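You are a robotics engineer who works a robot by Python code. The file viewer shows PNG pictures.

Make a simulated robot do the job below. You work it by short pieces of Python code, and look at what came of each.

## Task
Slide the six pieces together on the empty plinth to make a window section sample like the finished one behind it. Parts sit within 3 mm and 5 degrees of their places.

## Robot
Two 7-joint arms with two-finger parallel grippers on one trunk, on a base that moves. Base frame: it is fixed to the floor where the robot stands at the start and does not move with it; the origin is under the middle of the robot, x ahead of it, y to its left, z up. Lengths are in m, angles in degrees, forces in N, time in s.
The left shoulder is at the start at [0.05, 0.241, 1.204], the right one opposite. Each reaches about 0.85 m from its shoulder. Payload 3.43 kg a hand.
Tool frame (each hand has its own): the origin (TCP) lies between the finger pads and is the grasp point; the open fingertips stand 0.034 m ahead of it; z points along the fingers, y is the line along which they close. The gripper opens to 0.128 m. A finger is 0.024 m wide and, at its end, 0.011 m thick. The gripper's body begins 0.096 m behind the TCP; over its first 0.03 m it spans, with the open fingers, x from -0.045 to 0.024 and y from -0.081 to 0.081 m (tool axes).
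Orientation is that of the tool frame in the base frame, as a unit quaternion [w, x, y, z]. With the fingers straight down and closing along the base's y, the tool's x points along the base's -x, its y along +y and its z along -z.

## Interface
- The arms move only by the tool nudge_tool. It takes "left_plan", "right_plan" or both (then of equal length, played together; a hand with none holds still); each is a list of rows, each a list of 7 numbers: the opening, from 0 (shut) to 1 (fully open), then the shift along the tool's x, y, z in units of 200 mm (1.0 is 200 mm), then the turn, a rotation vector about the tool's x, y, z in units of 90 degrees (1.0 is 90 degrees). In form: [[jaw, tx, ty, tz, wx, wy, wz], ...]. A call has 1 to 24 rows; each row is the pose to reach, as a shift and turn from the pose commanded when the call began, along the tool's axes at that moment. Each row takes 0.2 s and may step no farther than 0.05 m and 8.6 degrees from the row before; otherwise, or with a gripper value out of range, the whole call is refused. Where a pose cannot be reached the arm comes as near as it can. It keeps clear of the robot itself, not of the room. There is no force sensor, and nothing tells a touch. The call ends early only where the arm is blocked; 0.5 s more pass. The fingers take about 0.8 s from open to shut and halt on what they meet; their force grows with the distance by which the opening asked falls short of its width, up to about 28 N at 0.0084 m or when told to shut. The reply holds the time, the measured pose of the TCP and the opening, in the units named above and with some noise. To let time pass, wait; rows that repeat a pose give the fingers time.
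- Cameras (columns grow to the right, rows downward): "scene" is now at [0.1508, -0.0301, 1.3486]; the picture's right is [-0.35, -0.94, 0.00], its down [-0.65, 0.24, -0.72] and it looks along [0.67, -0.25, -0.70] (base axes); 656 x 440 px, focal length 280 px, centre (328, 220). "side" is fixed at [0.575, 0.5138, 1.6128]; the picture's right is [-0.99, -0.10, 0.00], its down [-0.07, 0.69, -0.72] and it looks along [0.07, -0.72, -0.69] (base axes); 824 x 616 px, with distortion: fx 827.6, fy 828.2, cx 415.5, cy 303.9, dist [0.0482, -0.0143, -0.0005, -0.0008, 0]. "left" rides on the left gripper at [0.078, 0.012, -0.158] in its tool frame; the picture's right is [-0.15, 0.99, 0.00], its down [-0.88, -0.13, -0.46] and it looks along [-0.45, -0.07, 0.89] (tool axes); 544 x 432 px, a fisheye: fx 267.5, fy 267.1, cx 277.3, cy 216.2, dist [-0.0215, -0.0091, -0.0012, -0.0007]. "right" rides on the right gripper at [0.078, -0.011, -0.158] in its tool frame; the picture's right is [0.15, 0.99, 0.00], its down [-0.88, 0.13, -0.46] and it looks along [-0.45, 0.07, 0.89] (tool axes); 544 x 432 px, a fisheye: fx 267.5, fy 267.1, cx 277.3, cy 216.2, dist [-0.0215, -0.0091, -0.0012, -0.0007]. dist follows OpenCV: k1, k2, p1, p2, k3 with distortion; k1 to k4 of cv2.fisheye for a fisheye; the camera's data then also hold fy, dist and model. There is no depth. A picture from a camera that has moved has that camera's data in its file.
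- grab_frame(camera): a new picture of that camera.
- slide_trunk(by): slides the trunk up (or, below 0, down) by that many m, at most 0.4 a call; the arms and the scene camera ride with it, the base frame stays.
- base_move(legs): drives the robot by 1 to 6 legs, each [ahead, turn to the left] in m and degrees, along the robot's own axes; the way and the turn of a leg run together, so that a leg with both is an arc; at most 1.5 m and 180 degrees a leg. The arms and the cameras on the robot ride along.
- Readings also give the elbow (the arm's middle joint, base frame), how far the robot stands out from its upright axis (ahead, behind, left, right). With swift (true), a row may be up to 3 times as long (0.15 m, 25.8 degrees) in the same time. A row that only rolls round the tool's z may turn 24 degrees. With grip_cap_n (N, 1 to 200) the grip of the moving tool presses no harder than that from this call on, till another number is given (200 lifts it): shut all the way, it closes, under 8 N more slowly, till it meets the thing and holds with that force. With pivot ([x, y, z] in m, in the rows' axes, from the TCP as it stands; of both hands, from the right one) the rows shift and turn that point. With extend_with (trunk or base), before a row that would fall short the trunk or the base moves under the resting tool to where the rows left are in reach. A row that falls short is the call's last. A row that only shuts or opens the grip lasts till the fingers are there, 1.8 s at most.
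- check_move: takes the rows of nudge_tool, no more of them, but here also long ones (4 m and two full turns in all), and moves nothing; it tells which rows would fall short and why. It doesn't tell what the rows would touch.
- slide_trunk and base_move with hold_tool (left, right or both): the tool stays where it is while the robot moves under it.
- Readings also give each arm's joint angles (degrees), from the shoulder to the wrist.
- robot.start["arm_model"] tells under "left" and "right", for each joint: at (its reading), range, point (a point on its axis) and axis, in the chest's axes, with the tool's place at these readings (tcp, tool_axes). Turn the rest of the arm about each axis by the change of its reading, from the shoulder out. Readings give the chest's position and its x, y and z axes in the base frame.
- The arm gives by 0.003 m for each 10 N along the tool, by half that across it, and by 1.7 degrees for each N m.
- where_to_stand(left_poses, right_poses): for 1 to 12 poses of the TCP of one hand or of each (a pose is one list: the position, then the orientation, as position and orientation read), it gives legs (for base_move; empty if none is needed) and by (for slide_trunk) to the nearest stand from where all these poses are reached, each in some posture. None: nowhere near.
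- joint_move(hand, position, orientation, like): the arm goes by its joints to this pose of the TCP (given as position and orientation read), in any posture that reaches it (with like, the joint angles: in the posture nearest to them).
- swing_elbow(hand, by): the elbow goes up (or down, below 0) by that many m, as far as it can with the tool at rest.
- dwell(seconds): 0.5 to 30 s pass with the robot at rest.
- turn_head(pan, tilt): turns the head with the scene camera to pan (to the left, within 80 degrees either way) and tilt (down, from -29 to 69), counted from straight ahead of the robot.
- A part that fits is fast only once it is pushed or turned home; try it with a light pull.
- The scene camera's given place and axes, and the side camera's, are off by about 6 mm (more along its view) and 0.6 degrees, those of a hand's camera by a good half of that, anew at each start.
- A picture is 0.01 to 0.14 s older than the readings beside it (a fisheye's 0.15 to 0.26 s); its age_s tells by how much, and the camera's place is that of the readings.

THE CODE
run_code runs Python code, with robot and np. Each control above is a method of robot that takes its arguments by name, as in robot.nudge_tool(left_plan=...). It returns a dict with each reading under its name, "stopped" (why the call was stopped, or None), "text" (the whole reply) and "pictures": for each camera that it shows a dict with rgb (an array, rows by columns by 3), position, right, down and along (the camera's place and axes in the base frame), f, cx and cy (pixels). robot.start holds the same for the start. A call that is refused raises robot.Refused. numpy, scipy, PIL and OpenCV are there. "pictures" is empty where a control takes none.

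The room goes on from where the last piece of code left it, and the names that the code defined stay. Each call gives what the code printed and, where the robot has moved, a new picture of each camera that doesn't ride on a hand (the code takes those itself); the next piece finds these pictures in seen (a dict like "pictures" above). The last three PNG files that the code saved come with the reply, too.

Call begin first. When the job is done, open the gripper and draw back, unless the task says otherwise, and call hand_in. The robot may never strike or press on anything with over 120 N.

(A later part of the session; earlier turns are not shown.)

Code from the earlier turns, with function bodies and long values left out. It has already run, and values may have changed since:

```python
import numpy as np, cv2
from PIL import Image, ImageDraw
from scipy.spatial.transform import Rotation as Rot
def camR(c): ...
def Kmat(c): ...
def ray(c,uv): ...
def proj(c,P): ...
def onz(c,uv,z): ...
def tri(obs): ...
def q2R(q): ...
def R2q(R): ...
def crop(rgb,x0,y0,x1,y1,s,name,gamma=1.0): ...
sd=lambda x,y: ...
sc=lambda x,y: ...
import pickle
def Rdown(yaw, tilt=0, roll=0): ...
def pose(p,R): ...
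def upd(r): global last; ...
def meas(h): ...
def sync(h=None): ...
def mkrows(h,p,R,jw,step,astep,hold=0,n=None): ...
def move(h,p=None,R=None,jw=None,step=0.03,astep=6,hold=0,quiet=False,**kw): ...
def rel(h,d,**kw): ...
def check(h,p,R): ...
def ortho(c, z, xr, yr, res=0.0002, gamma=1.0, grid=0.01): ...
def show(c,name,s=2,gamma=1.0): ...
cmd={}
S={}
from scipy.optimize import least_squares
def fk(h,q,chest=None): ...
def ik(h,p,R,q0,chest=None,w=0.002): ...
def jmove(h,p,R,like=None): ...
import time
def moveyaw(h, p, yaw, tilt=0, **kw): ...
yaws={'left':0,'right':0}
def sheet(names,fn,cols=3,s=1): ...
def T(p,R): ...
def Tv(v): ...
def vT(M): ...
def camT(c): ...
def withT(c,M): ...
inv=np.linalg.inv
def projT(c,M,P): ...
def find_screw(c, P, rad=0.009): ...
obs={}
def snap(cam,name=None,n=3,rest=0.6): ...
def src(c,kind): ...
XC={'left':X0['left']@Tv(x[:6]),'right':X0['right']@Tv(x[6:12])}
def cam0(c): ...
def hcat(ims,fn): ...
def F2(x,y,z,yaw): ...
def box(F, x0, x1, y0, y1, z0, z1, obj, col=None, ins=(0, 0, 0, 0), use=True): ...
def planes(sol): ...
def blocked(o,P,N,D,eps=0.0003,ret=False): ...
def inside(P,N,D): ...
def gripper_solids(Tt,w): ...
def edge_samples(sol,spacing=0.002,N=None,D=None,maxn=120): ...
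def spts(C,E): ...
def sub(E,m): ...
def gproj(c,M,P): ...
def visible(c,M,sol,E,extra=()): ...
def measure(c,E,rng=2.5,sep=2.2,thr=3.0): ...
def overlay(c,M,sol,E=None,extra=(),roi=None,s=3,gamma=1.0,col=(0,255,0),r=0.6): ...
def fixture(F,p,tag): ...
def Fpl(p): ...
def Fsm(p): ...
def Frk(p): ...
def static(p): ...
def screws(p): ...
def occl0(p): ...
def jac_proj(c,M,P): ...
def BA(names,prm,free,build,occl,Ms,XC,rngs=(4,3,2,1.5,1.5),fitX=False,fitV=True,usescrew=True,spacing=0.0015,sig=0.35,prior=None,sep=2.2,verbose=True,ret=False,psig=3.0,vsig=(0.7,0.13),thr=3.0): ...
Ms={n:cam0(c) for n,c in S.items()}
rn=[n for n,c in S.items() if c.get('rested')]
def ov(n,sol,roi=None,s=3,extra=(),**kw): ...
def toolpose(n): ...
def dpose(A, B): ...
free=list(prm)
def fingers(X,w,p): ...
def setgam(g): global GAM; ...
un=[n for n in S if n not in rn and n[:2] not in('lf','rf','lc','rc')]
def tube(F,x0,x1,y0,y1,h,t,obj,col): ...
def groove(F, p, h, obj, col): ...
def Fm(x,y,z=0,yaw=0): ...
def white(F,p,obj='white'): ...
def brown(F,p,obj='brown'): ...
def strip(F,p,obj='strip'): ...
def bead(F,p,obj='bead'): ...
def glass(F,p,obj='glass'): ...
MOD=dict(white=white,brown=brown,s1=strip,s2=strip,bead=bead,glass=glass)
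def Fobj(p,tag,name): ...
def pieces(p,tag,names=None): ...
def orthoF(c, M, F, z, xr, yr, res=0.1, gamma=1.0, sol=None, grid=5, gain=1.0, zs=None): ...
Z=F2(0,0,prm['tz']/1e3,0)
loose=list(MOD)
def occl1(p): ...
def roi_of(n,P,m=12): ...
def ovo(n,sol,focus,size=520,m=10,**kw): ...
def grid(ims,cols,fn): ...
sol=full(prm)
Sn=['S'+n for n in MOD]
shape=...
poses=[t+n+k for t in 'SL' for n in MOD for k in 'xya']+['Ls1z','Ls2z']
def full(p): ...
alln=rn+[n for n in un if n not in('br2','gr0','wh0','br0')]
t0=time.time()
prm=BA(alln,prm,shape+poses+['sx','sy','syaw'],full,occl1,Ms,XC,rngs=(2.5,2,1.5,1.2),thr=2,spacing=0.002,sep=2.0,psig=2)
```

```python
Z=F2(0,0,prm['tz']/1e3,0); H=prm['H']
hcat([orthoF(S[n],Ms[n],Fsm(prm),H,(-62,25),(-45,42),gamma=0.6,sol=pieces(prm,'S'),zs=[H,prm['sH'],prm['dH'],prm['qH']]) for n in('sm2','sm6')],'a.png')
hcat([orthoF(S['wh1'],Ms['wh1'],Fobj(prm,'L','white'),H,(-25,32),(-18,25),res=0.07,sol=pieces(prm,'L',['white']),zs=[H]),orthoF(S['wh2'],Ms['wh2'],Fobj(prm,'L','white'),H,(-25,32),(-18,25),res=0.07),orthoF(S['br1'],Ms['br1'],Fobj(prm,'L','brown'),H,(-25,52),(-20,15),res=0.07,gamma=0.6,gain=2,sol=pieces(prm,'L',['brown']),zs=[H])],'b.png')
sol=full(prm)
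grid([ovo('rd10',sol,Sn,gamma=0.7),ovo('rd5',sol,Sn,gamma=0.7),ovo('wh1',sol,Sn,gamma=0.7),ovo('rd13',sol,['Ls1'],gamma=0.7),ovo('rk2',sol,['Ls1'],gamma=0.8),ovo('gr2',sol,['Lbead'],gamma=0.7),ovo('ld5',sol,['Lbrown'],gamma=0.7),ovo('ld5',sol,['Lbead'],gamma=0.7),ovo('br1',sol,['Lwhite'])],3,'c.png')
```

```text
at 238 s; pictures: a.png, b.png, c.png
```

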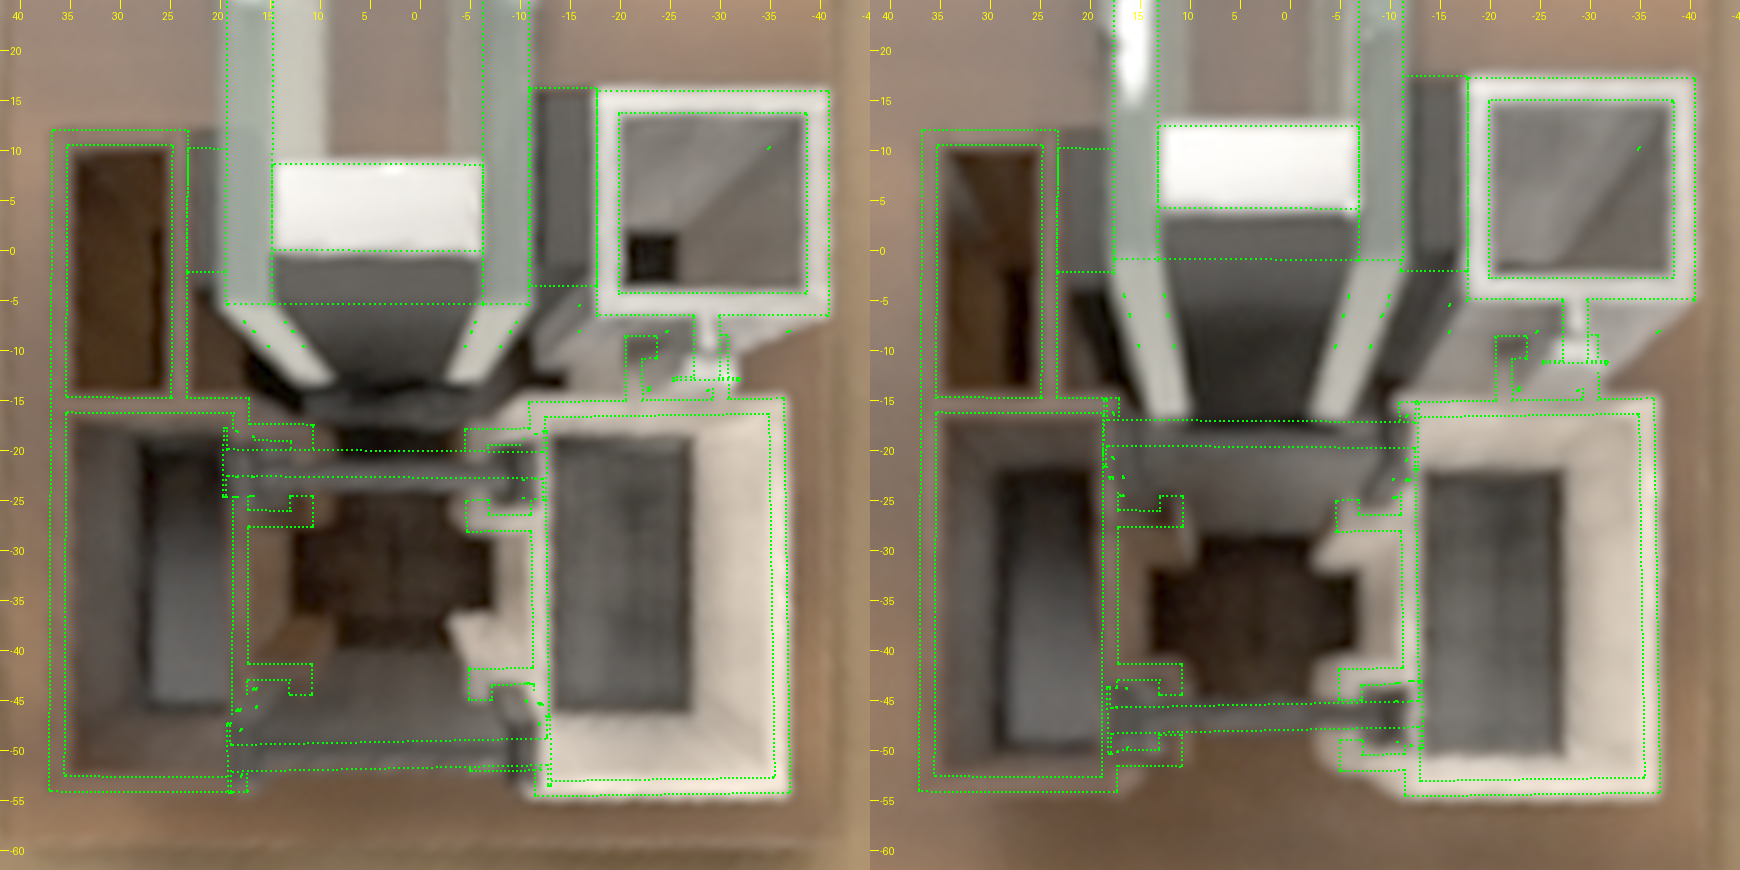

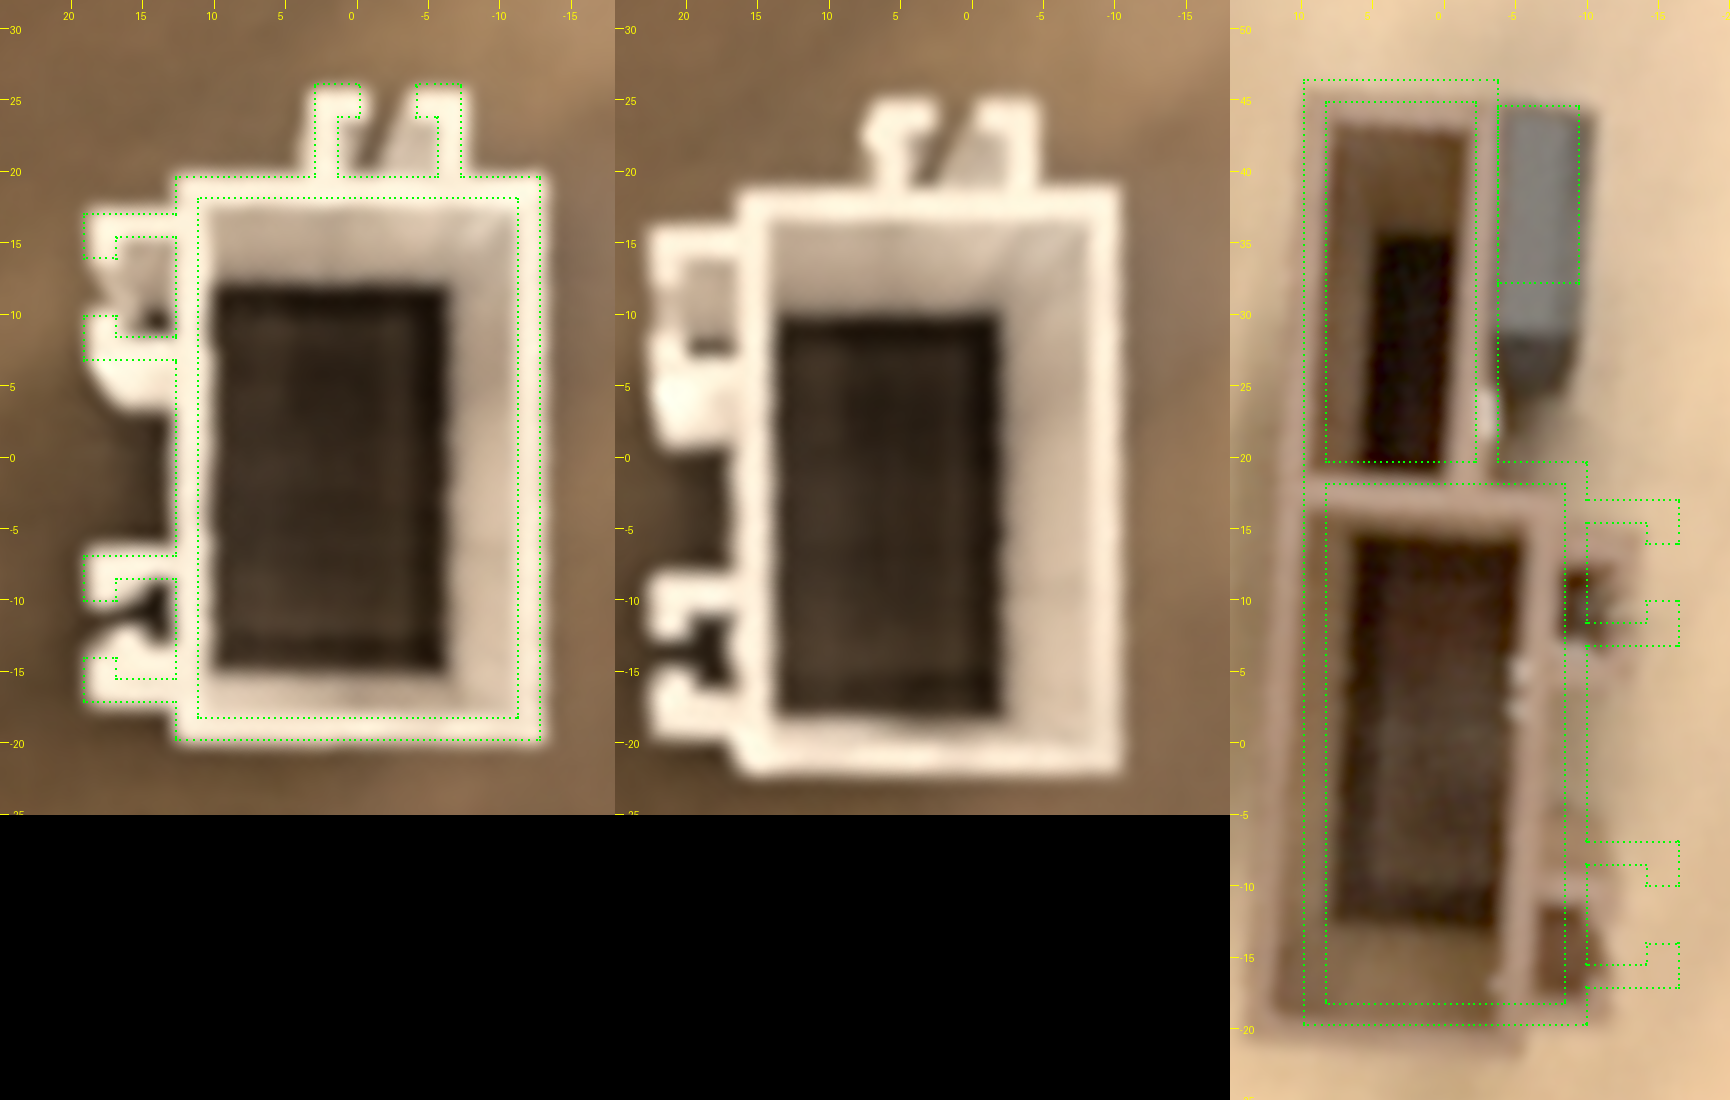

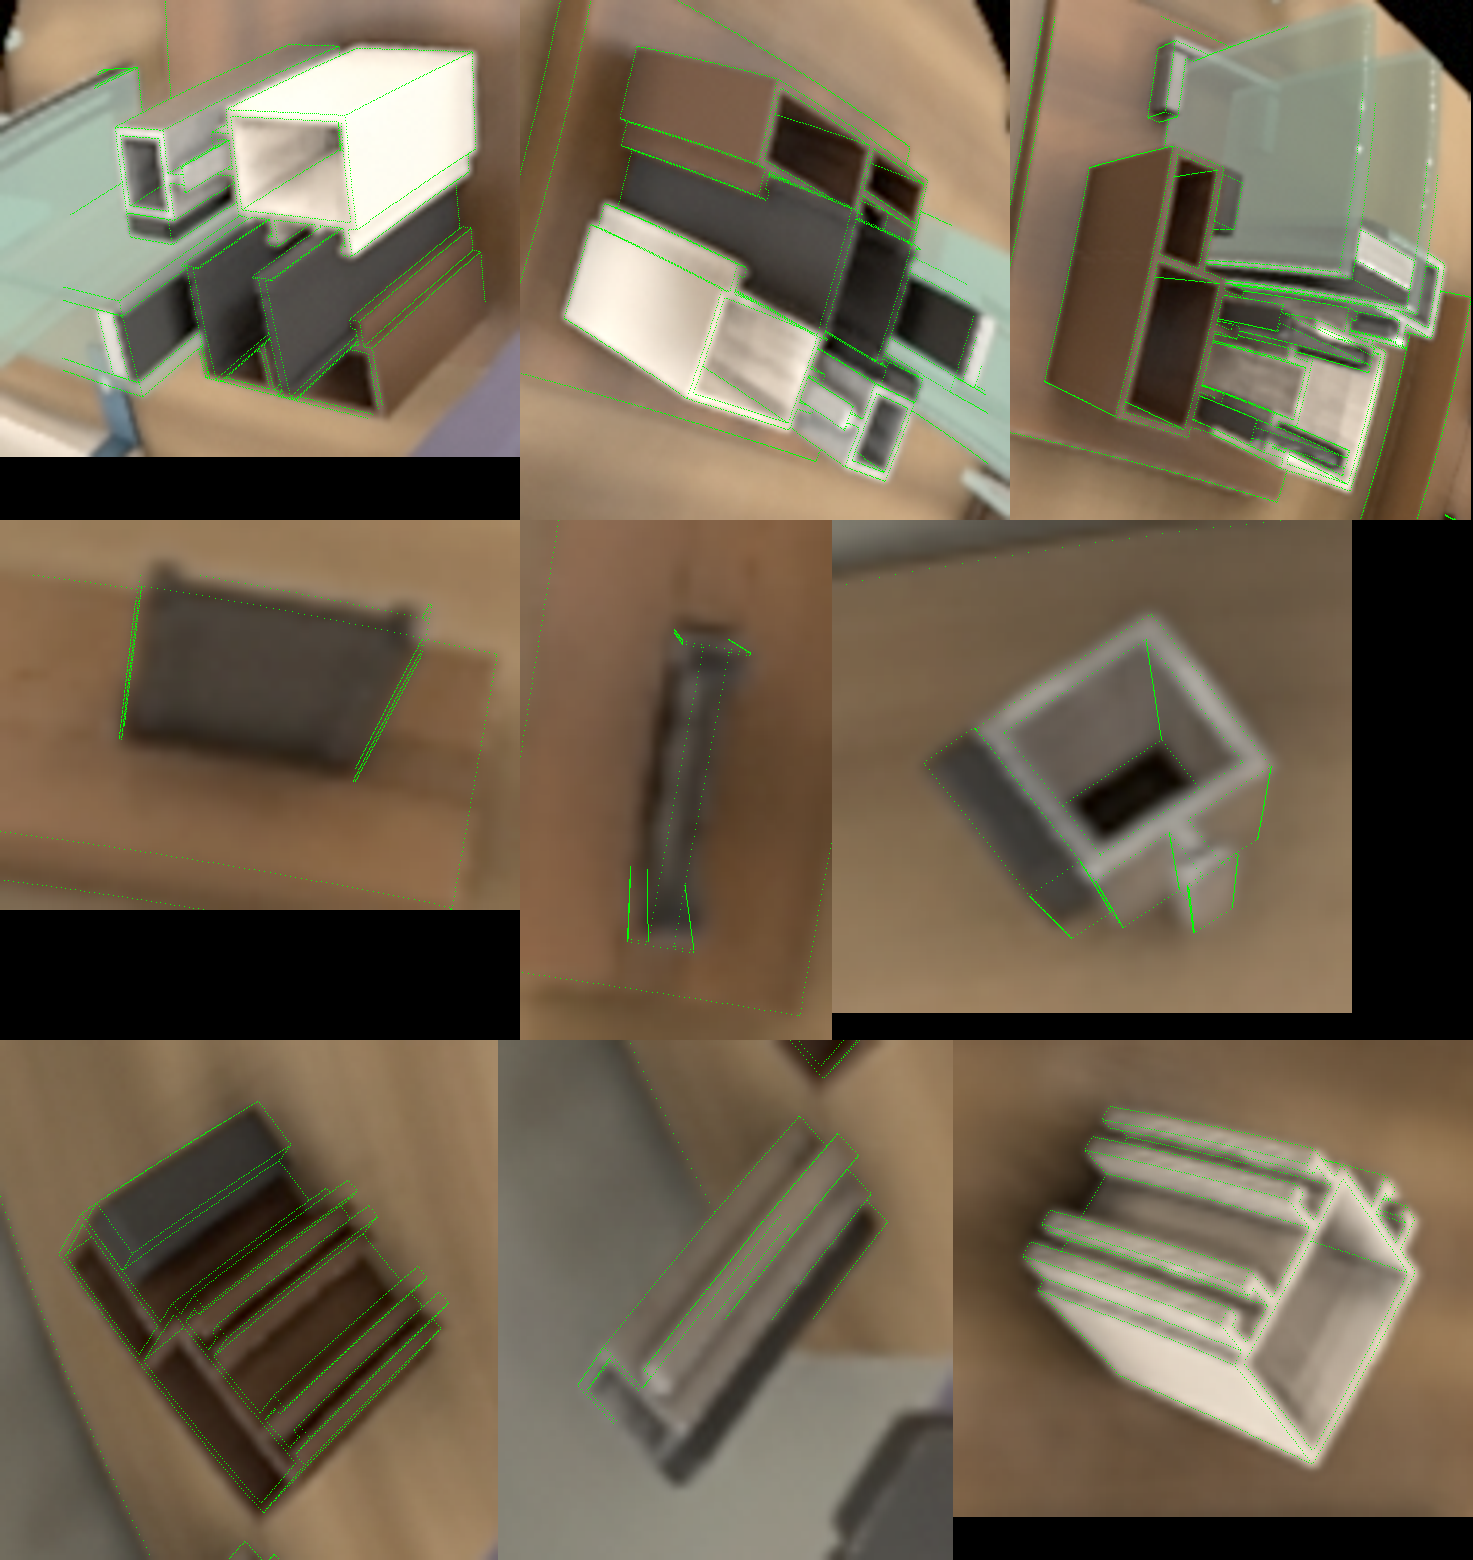

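```python
prm.update(L=19.9,wW=12.9,bW=9.95,H=55,wall=2,gx=12,go=5.35,gc=3.45,gm=1.9,gd=6.4,gl=4.3,wby=-2.1,bx1=46,by0=-3.9,bgx0=30,bgx1=46,bgy=-9.9,sl=13.1,sH=80,sw=1.15,shw=2.7,sht=2.5,dH=72,dgx0=-10,dgx1=10.2,dtx=-15.7,qL=32.3,qW=11.8,qt=3.8,qs0=3.5,
  Lbrowna=-67,Lbrownx=832,Lbrowny=-112.3,Ss1a=0,Ss2a=0,Swhitea=0,Sbrowna=0,fox=1.5)
def full(p): return static(p)+pieces(p,'S')+pieces(p,'L',loose)+fixture(Fsm(p)@Fm(p['fox'],0),p,'S')
# pre-grasp view of brown: closing along its length
Fb=Fobj(prm,'L','brown'); g=(Fb@np.array([0.013,0,0,1]))[:3]; print(g)
moveyaw('left',[0.78,-0.14,0.96],23,quiet=True)
moveyaw('left',[g[0],g[1],0.92],23,jw=0.8); snap('left','b_pre0')
move('left',[g[0],g[1],0.885]); snap('left','b_pre1')
def reg(names,free=(),build=None,rngs=(2.5,1.8,1.2),**kw):
    global prm
    for n in names:
        if n not in Ms: Ms[n]=cam0(S[n])
        if n not in obs and S[n]['cam'] in XC: obs[n]=[find_screw(withT(S[n],Ms[n]),p) for p in screws(prm)]
    kw.setdefault('thr',1.0); kw.setdefault('spacing',0.002); kw.setdefault('sep',2.0); kw.setdefault('psig',2)
    prm=BA(names,prm,list(free),build or full,occl1,Ms,XC,rngs=rngs,**kw)
    for n in names:
        if S[n]['cam'] in XC and n in names[:4]: print(n,'vs cmd',np.round(dpose(toolpose(n),src(S[n],'cmd')),2),'vs avg',np.round(dpose(toolpose(n),src(S[n],'avg')),2))
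reg(['b_pre0','b_pre1','br3','gr1','gr2','ld4','ld5','ld3','rd0','rd1','rd3'],['Lbrownx','Lbrowny','Lbrowna'])
sol=full(prm)
grid([ovo(n,sol,['Lbrown'],gamma=0.6) for n in('b_pre0','b_pre1','br3','gr2','ld5','rd1')],3,'a.png'); show(S['b_pre1'],'b.png')
```

```text
[ 0.8371 -0.1243  0.7793]
left at [ 0.8371 -0.1258  0.9219] err mm [ 0.  -1.5  1.9] rot [-0.18  0.31 -0.4 ] w 0.102 j [84.3, -4.0, -94.2, 43.1, -90.7, 83.3, -110.2]
left at [ 0.8361 -0.1243  0.8862] err mm [-1.  -0.   1.2] rot [-0.14  0.09 -0.16] w 0.102 j [80.8, -5.2, -95.6, 40.2, -92.1, 80.0, -111.4]
Lbrownx=832.52(0.23) Lbrowny=-110.49(0.11) Lbrowna=-66.80(0.38)
{'b_pre0': (1033, 0.3), 'b_pre1': (958, 0.38), 'br3': (1388, 0.38), 'gr1': (1104, 0.4), 'gr2': (992, 0.33), 'ld4': (1418, 0.34), 'ld5': (1146, 0.32), 'ld3': (1493, 0.31), 'rd0': (1247, 0.29), 'rd1': (1172, 0.28), 'rd3': (1697, 0.32)}
b_pre0 vs cmd [-0.5  -1.14  1.19 -0.1   0.15 -0.15] vs avg [-1.36  0.2  -0.18  0.05  0.09  0.02]
b_pre1 vs cmd [-1.05 -0.76  0.41 -0.07  0.11 -0.13] vs avg [-0.69 -0.44 -0.37  0.05  0.02  0.04]
br3 vs cmd [ 1.01 -1.66  1.22 -0.04  0.11  0.17] vs avg [-0.68 -1.04 -0.06  0.07 -0.01 -0.04]
gr1 vs cmd [-0.49 -1.5   2.66 -0.02  0.31  0.1 ] vs avg [ 0.06  0.04  0.66  0.11  0.16 -0.12]
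at 242 s; pictures: scene, side, a.png, b.png
```

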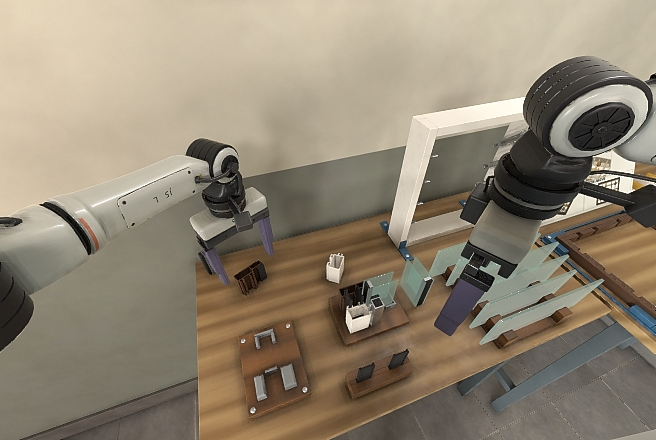

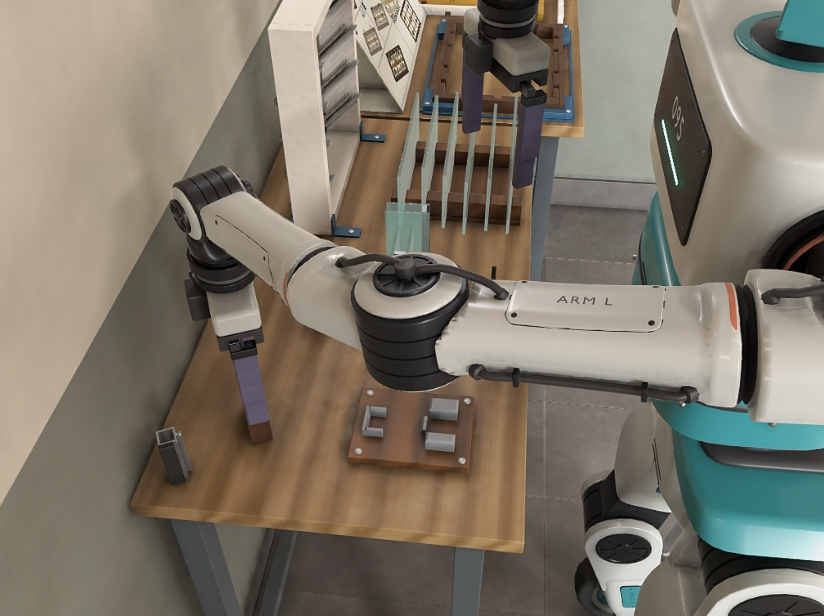

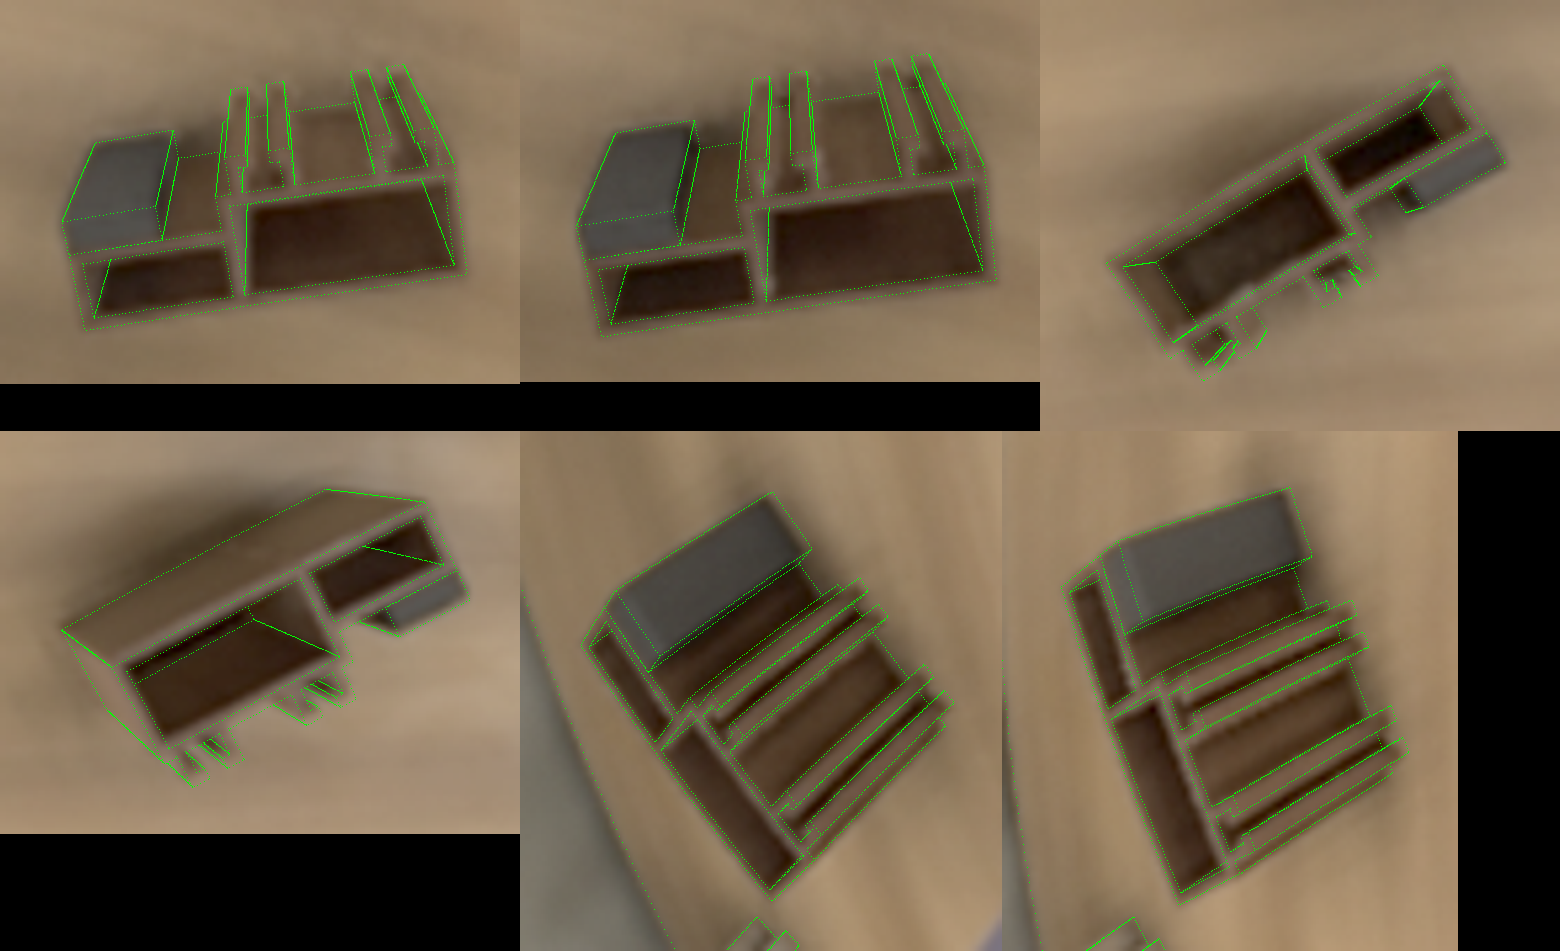

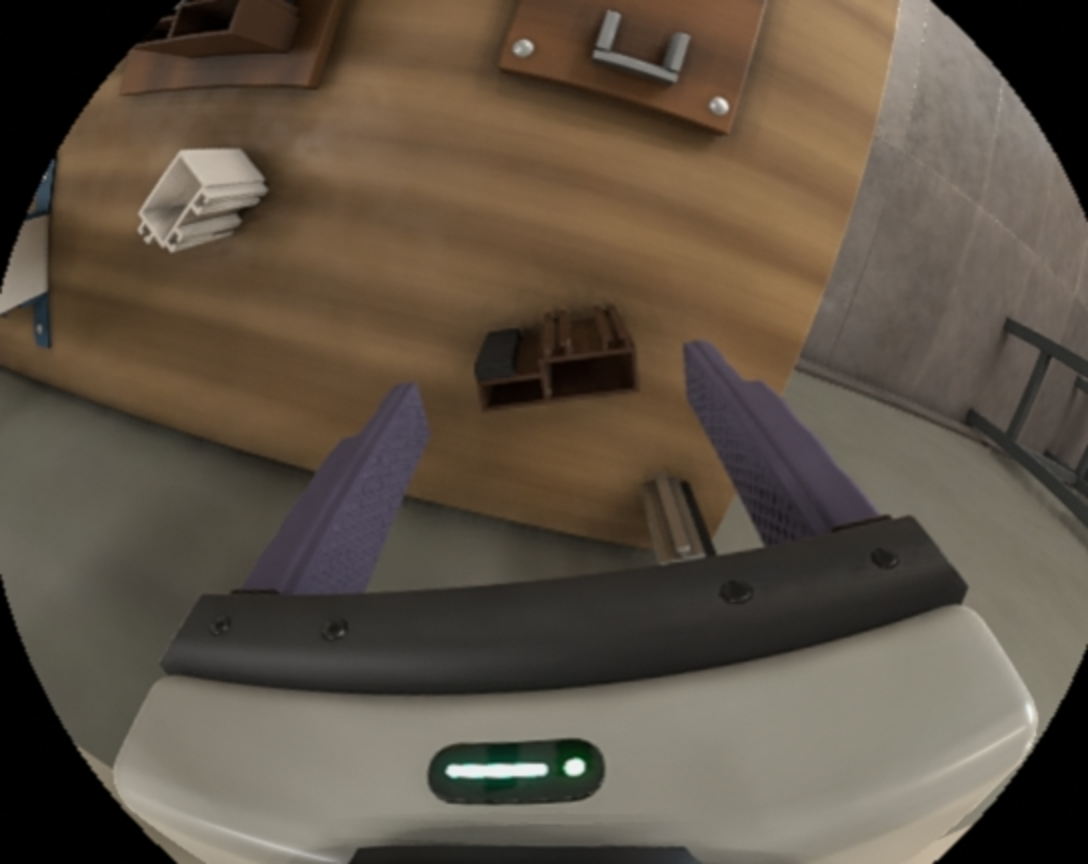

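```python
corr={'left':np.zeros(6),'right':np.zeros(6)}
def setcorr(n,rot=True):
    h=S[n]['cam']; corr[h]=dpose(toolpose(n),src(S[n],'cmd'))
    if not rot: corr[h][3:]=0
def go(h,Tt,**kw):
    d=corr[h]; R=Rot.from_rotvec(-d[3:],degrees=True).as_matrix()@Tt[:3,:3]
    ok=move(h,Tt[:3,3]-d[:3]/1000,R,**kw)
    R=cmd[h][1]; a=np.degrees(np.arctan2(-R[0,1],R[1,1])); yaws[h]=yaws[h]+((a-yaws[h]+180)%360-180)
    return ok
def yawof(F): return np.degrees(np.arctan2(F[1,0],F[0,0]))
def grasp_T(F,x,y,z,dyaw): return F@T(np.array([x,y,z])/1e3,Rdown(dyaw))
setcorr('b_pre1')
Fb=Fobj(prm,'L','brown'); Tg=grasp_T(Fb,13,0,59,90)
go('left',Tg,step=0.012,jw=0.68); snap('left','b_pre2')
reg(['b_pre2']); print('tool vs wanted',np.round(dpose(toolpose('b_pre2'),Tg),2))
ov('b_pre2',full(prm),(150,80,420,300),4,gamma=0.7).save('a.png')
```

```text
left at [ 0.8393 -0.1218  0.8391] err mm [ 0.6 -0.1  1.3] rot [ 0.29  0.07 -0.02] w 0.0871 j [76.1, -8.5, -97.1, 32.3, -93.4, 75.9, -114.9]

{'b_pre2': (838, 0.55)}
b_pre2 vs cmd [-0.87 -0.55  1.71  0.34  0.05 -0.01] vs avg [-1.71  0.19  0.7   0.1   0.03  0.04]
tool vs wanted [ 0.18  0.2   1.3   0.41 -0.06  0.12]
at 244 s; pictures: scene, side, a.png
```

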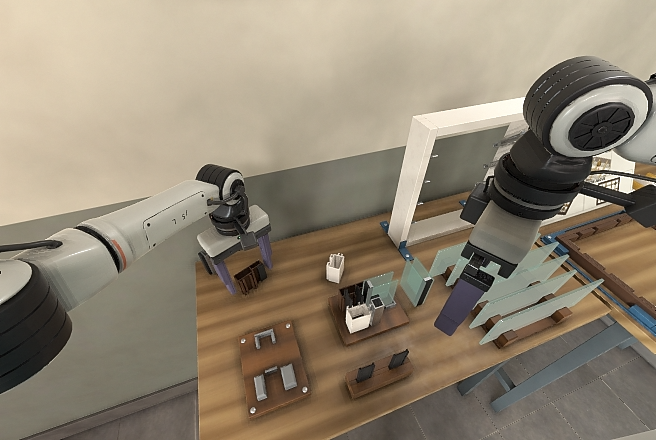

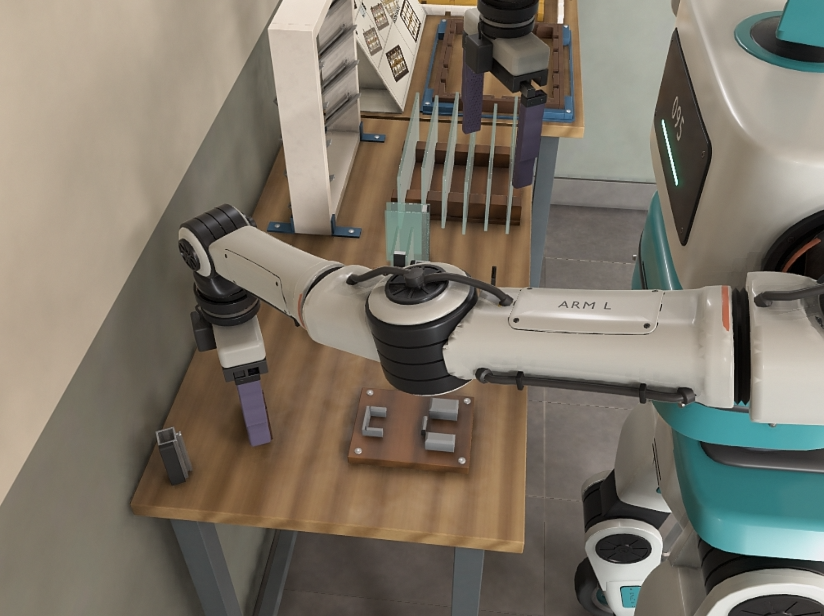

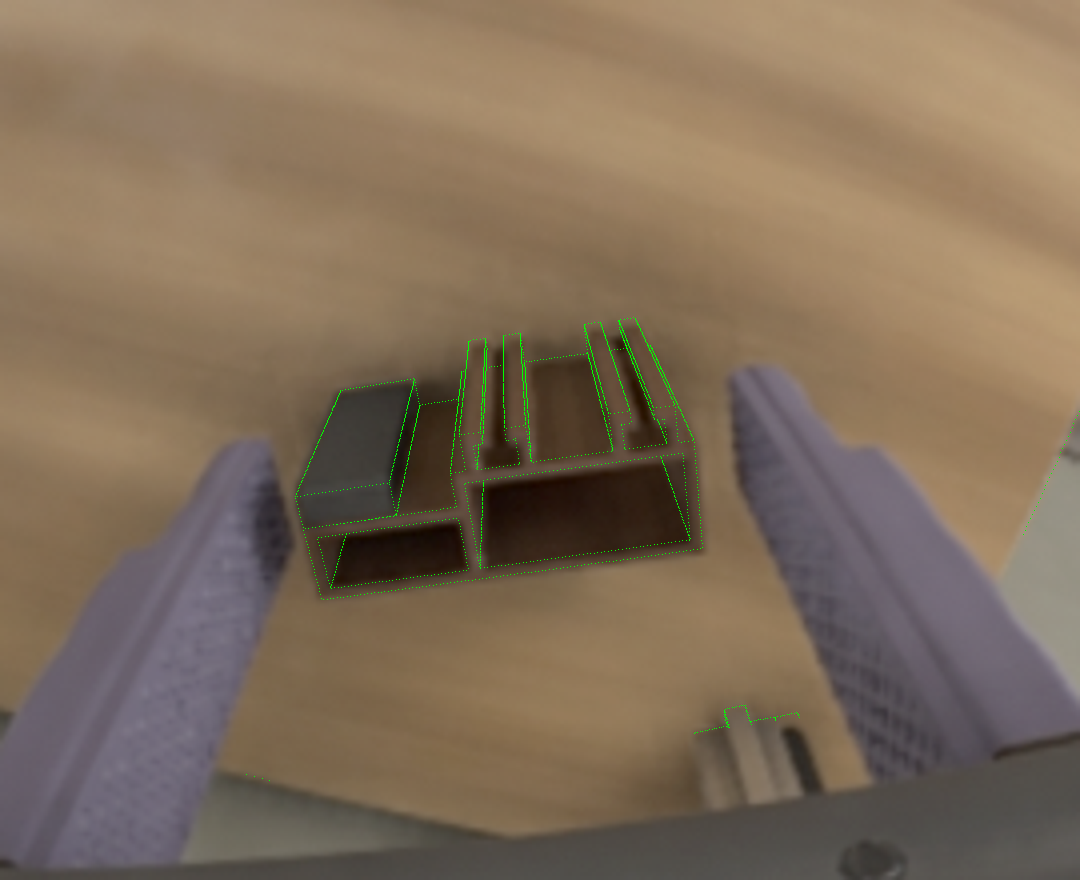

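```python
move('left',jw=0.0,hold=3,grip_cap_n=15); snap('left','b_g0'); print('width',last['left_width'])
rel('left',[0,0,0.02],step=0.007); rel('left',[0,0,0.04],step=0.02); print('width',last['left_width'])
prm.update(Abrownx=(prm['pgx0']+prm['pgx1'])/2,Abrowny=(prm['bpy0']+prm['bpy1'])/2,Abrowna=0,Awhitex=(prm['pgx0']+prm['pgx1'])/2,Awhitey=(prm['wpy0']+prm['wpy1'])/2,Awhitea=0)
goal={n:Fobj(prm,'A',n) for n in('brown','white')}; print(prm['Abrownx'],prm['Abrowny'],prm['Awhitey'])
G=inv(toolpose('b_pre2'))@Fb   # piece in tool
def up(F,dz): 
    F=F.copy(); F[2,3]+=dz/1000; return F
corr['left']=np.array([0.3,-2,1.8,0,0,0])
go('left',up(goal['brown'],45)@inv(G),step=0.02,astep=5); snap('left','b_h0'); show(S['b_h0'],'a.png'); print(last['left_width'])
```

```text
left at [ 0.8393 -0.122   0.839 ] err mm [ 0.6 -0.3  1.2] rot [ 0.18  0.05 -0.13] w 0.0666 j [76.1, -8.5, -97.2, 32.4, -93.5, 75.9, -114.7]
width 0.0666
left at [ 0.8386 -0.1226  0.8591] err mm [-0.1 -0.9  1.3] rot [ 0.18  0.05 -0.13] w 0.0666 j [78.3, -6.9, -96.7, 36.2, -93.0, 77.7, -112.8]
left at [ 0.8414 -0.1233  0.8988] err mm [ 2.7 -1.6  1. ] rot [ 0.18  0.05 -0.13] w 0.0666 j [82.2, -5.0, -95.3, 40.7, -91.8, 81.3, -110.8]
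width 0.0666
-36.33681487589881 26.91545858213992 -23.789895036207906
left at [ 0.6177 -0.0987  0.8987] err mm [-0.4 -2.3  2. ] rot [0.02 0.21 0.2 ] w 0.0666 j [82.2, 17.9, -99.0, 109.2, -100.2, 82.1, 1.6]
0.0666
at 253 s; pictures: scene, side, a.png
```

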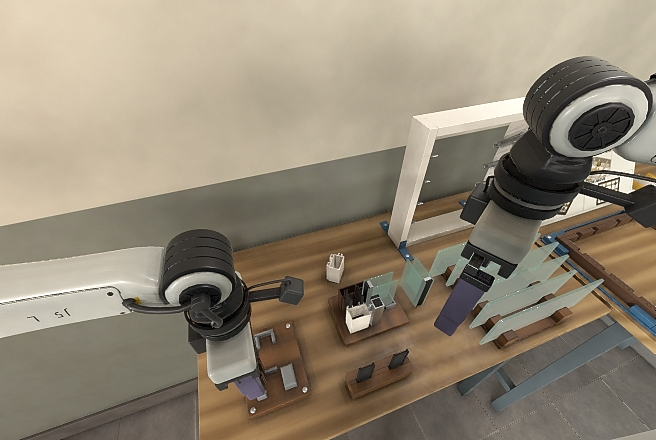

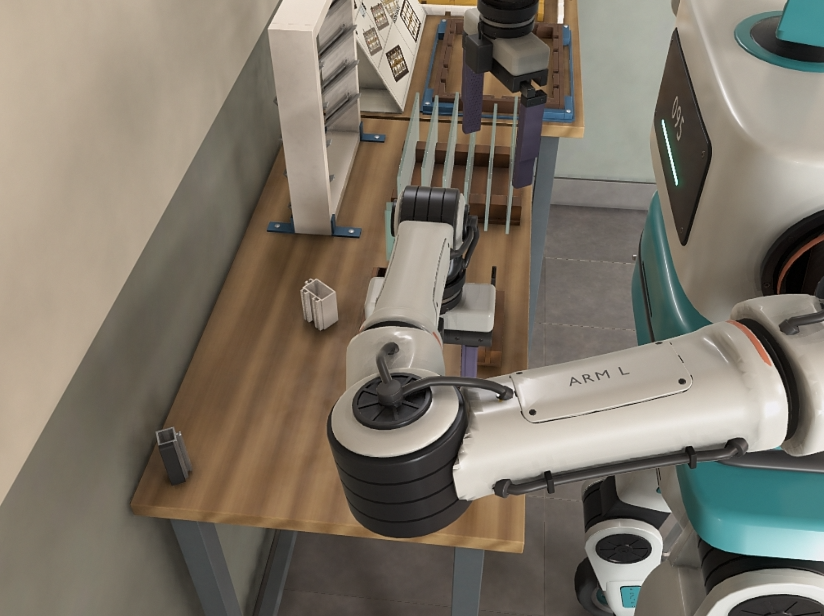

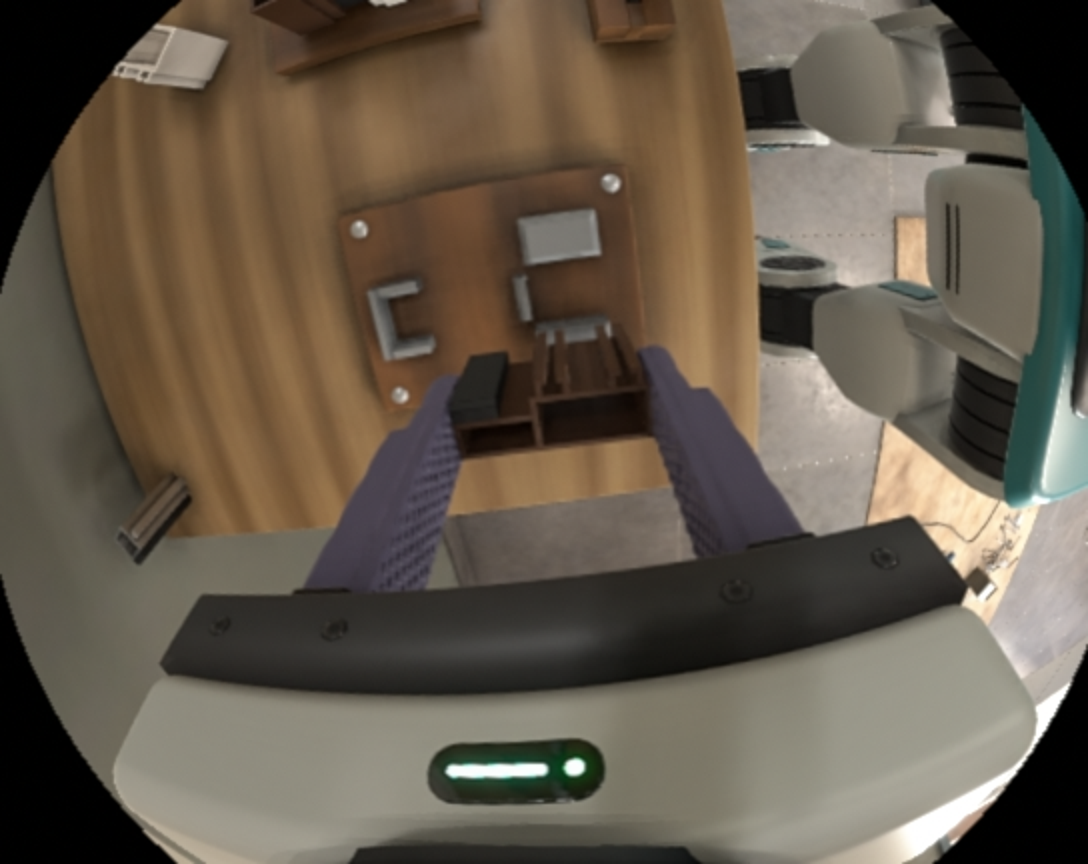

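```python
s=open('lib6.py').read()
s=s.replace("            ME[n]=measure(","            ex+=held_occ(n)\n            ME[n]=measure(")
open('lib6.py','w').write(s); exec(s)
open('lib8.py','w').write('''
held={}
def holder_T(n,h):
    c=S[n]
    if c['cam']==h: return toolpose(n)
    if c.get('pair') in Ms: return toolpose(c['pair'])
    d=corr[h]; p,R=c['cmd'][h]; return T(p+d[:3]/1000,Rot.from_rotvec(d[3:],degrees=True).as_matrix()@R)
def held_solids(n,use=True):
    o=[]
    for h,(name,G) in S[n].get('held',{}).items(): o+=MOD[name](holder_T(n,h)@G,prm,'H'+name)
    return o
def held_occ(n):
    o=[]
    for h,(name,G) in S[n].get('held',{}).items():
        P=np.vstack([s['P'] for s in MOD[name](np.eye(4),prm)])*1e3; lo=P.min(0)-1.0; hi=P.max(0)+1.0
        o.append(box(holder_T(n,h)@G,lo[0],hi[0],lo[1],hi[1],lo[2],hi[2],'o',use=False))
    return o
UU=np.r_[[1e-3]*3,[np.pi/180]*3]
def fit_held(h,names,sig=(1,1,0.5,0.5,0.5,0.7),piv=40,rngs=(2.5,1.8,1.2,1.2),thr=0.7,sep=1.8,spacing=0.001,store=True):
    name,G0=held[h]; Pv=Fm(0,0,piv); Gx=lambda x: G0@Pv@Tv(x*UU)@inv(Pv)
    x=np.zeros(6); loc=MOD[name](np.eye(4),prm); CL=np.array([s['P'] for s in loc]); E0=edge_samples(loc,spacing); st=full(prm)
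    for rng in rngs:
        data=[]
        for n in names:
            c=S[n]; Tt=holder_T(n,h); sol=MOD[name](Tt@Gx(x),prm)
            ex=list(st)+gripper_solids(Tt,c['width'][h])+(gripper_solids(toolpose(n),c['width'][c['cam']]) if c['cam'] in XC and c['cam']!=h else [])
            V=measure(c,visible(c,Ms[n],sol,E0,ex),rng=rng,sep=sep,thr=thr); data.append((n,Tt,V,spts(CL,V)))
        sg=max(0.35,rng/5)
        def f(x):
            r=[]
            for n,Tt,V,P in data:
                F=Tt@Gx(x); e=((gproj(S[n],Ms[n],P@F[:3,:3].T+F[:3,3])-V['m'])*V['n']).sum(1)
                r.append(np.sign(e)*np.sqrt(np.log1p((e/sg)**2))*np.clip(V['g']/6,0.25,1)*0.5)
            return np.r_[np.concatenate(r),x/np.array(sig)]
        s=least_squares(f,x,diff_step=None,x_scale=0.1); x=s.x
    sd=np.sqrt(np.diag(np.linalg.inv(s.jac.T@s.jac)))
    print('held',name,'d',np.round(x,2),'sd',np.round(sd,2),[(n,len(V['k']),round(float(np.median(np.abs(V['off']))),2)) for n,_,V,_ in data])
    if store:
        held[h]=(name,Gx(x))
        for n in names: S[n]['held'][h]=held[h]
    return Gx(x)
def held_err(n,h,Fgoal):
    name,G=held[h]; F=holder_T(n,h)@G; D=inv(Fgoal)@F
    return np.r_[D[:3,3]*1e3,Rot.from_matrix(D[:3,:3]).as_rotvec(degrees=True)]
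def look(cam,name,n=4,**kw):
    c=snap(cam,name,n=n,**kw); c['held']=dict(held); Ms.pop(name,None); obs.pop(name,None); return c
def ovh(n,focus,size=700,m=14,**kw):
    return ovo(n,full(prm)+held_solids(n),focus,size=size,m=m,**kw)
''')
exec(open('lib8.py').read())
placed=[]; loose.remove('brown')
def full(p): return static(p)+pieces(p,'S')+pieces(p,'L',loose)+fixture(Fsm(p)@Fm(p['fox'],0),p,'S')+pieces(p,'A',placed)
held['left']=('brown',G); S['b_h0']['held']=dict(held)
reg(['b_h0']); fit_held('left',['b_h0'])
print('piece vs goal',np.round(held_err('b_h0','left',goal['brown']),2))
ovh('b_h0',['Hbrown','plinth'],size=1100,gamma=0.6).save('a.png')
```

```text
{'b_h0': (1071, 0.3)}
b_h0 vs cmd [-0.72 -2.52  2.54  0.11  0.32  0.02] vs avg [-0.19 -0.42  0.33  0.09 -0.01 -0.04]
held brown d [-1.18  0.89  0.12 -0.01 -0.32 -1.08] sd [0.07 0.17 0.37 0.16 0.18 0.19] [('b_h0', 635, 0.27)]
piece vs goal [-2.3   0.44 45.94  0.09  0.   -1.06]
at 253 s; pictures: a.png
```

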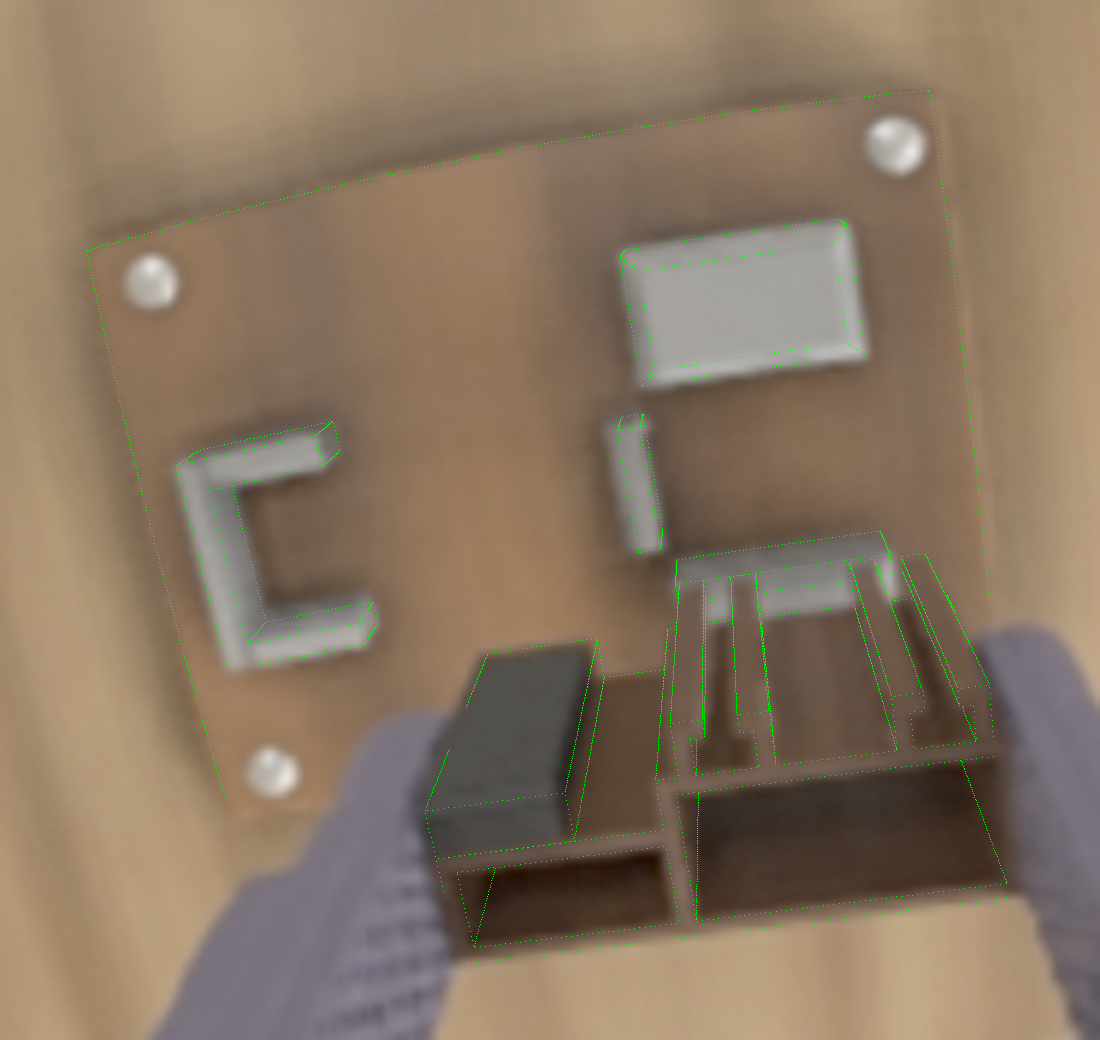

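```python
def servo(h,Fgoal,dz,name,off=(0,0),fit=True,**kw):
    kw.setdefault('step',0.008)
    go(h,up(Fgoal@Fm(off[0],off[1]),dz)@inv(held[h][1]),quiet=True,**kw)
    look(h,name); reg([name],verbose=False); setcorr(name)
    if fit: fit_held(h,[name],sig=(0.3,0.3,0.3,0.2,0.2,0.3),rngs=(1.5,1.2))
    e=held_err(name,h,Fgoal); print(name,'piece vs goal',np.round(e,2),'w',last[h+'_width']); return e
setcorr('b_h0')
servo('left',goal['brown'],23,'b_h1')
servo('left',goal['brown'],21,'b_h2')
ovh('b_h2',['Hbrown','plinth'],size=1100,gamma=0.6).save('a.png')
```

```text
b_h1 vs cmd [-0.38 -2.27  2.06  0.07 -0.13 -0.21] vs avg [-0.4   0.61 -0.35  0.11  0.02 -0.  ]
held brown d [ 0.03  0.01  0.02 -0.   -0.04 -0.1 ] sd [0.08 0.13 0.25 0.15 0.16 0.16] [('b_h1', 636, 0.27)]
b_h1 piece vs goal [ 0.87  0.3  22.43 -0.03 -0.49 -0.32] w 0.0666
b_h2 vs cmd [ 0.31 -2.09  2.42  0.22 -0.19  0.  ] vs avg [0.5  0.17 0.02 0.07 0.01 0.01]
held brown d [ 0.02 -0.    0.03 -0.01 -0.05 -0.05] sd [0.08 0.13 0.25 0.14 0.16 0.16] [('b_h2', 637, 0.28)]
b_h2 piece vs goal [ 0.8   0.29 21.37  0.14 -0.11  0.16] w 0.0666
at 255 s; pictures: scene, side, a.png
```

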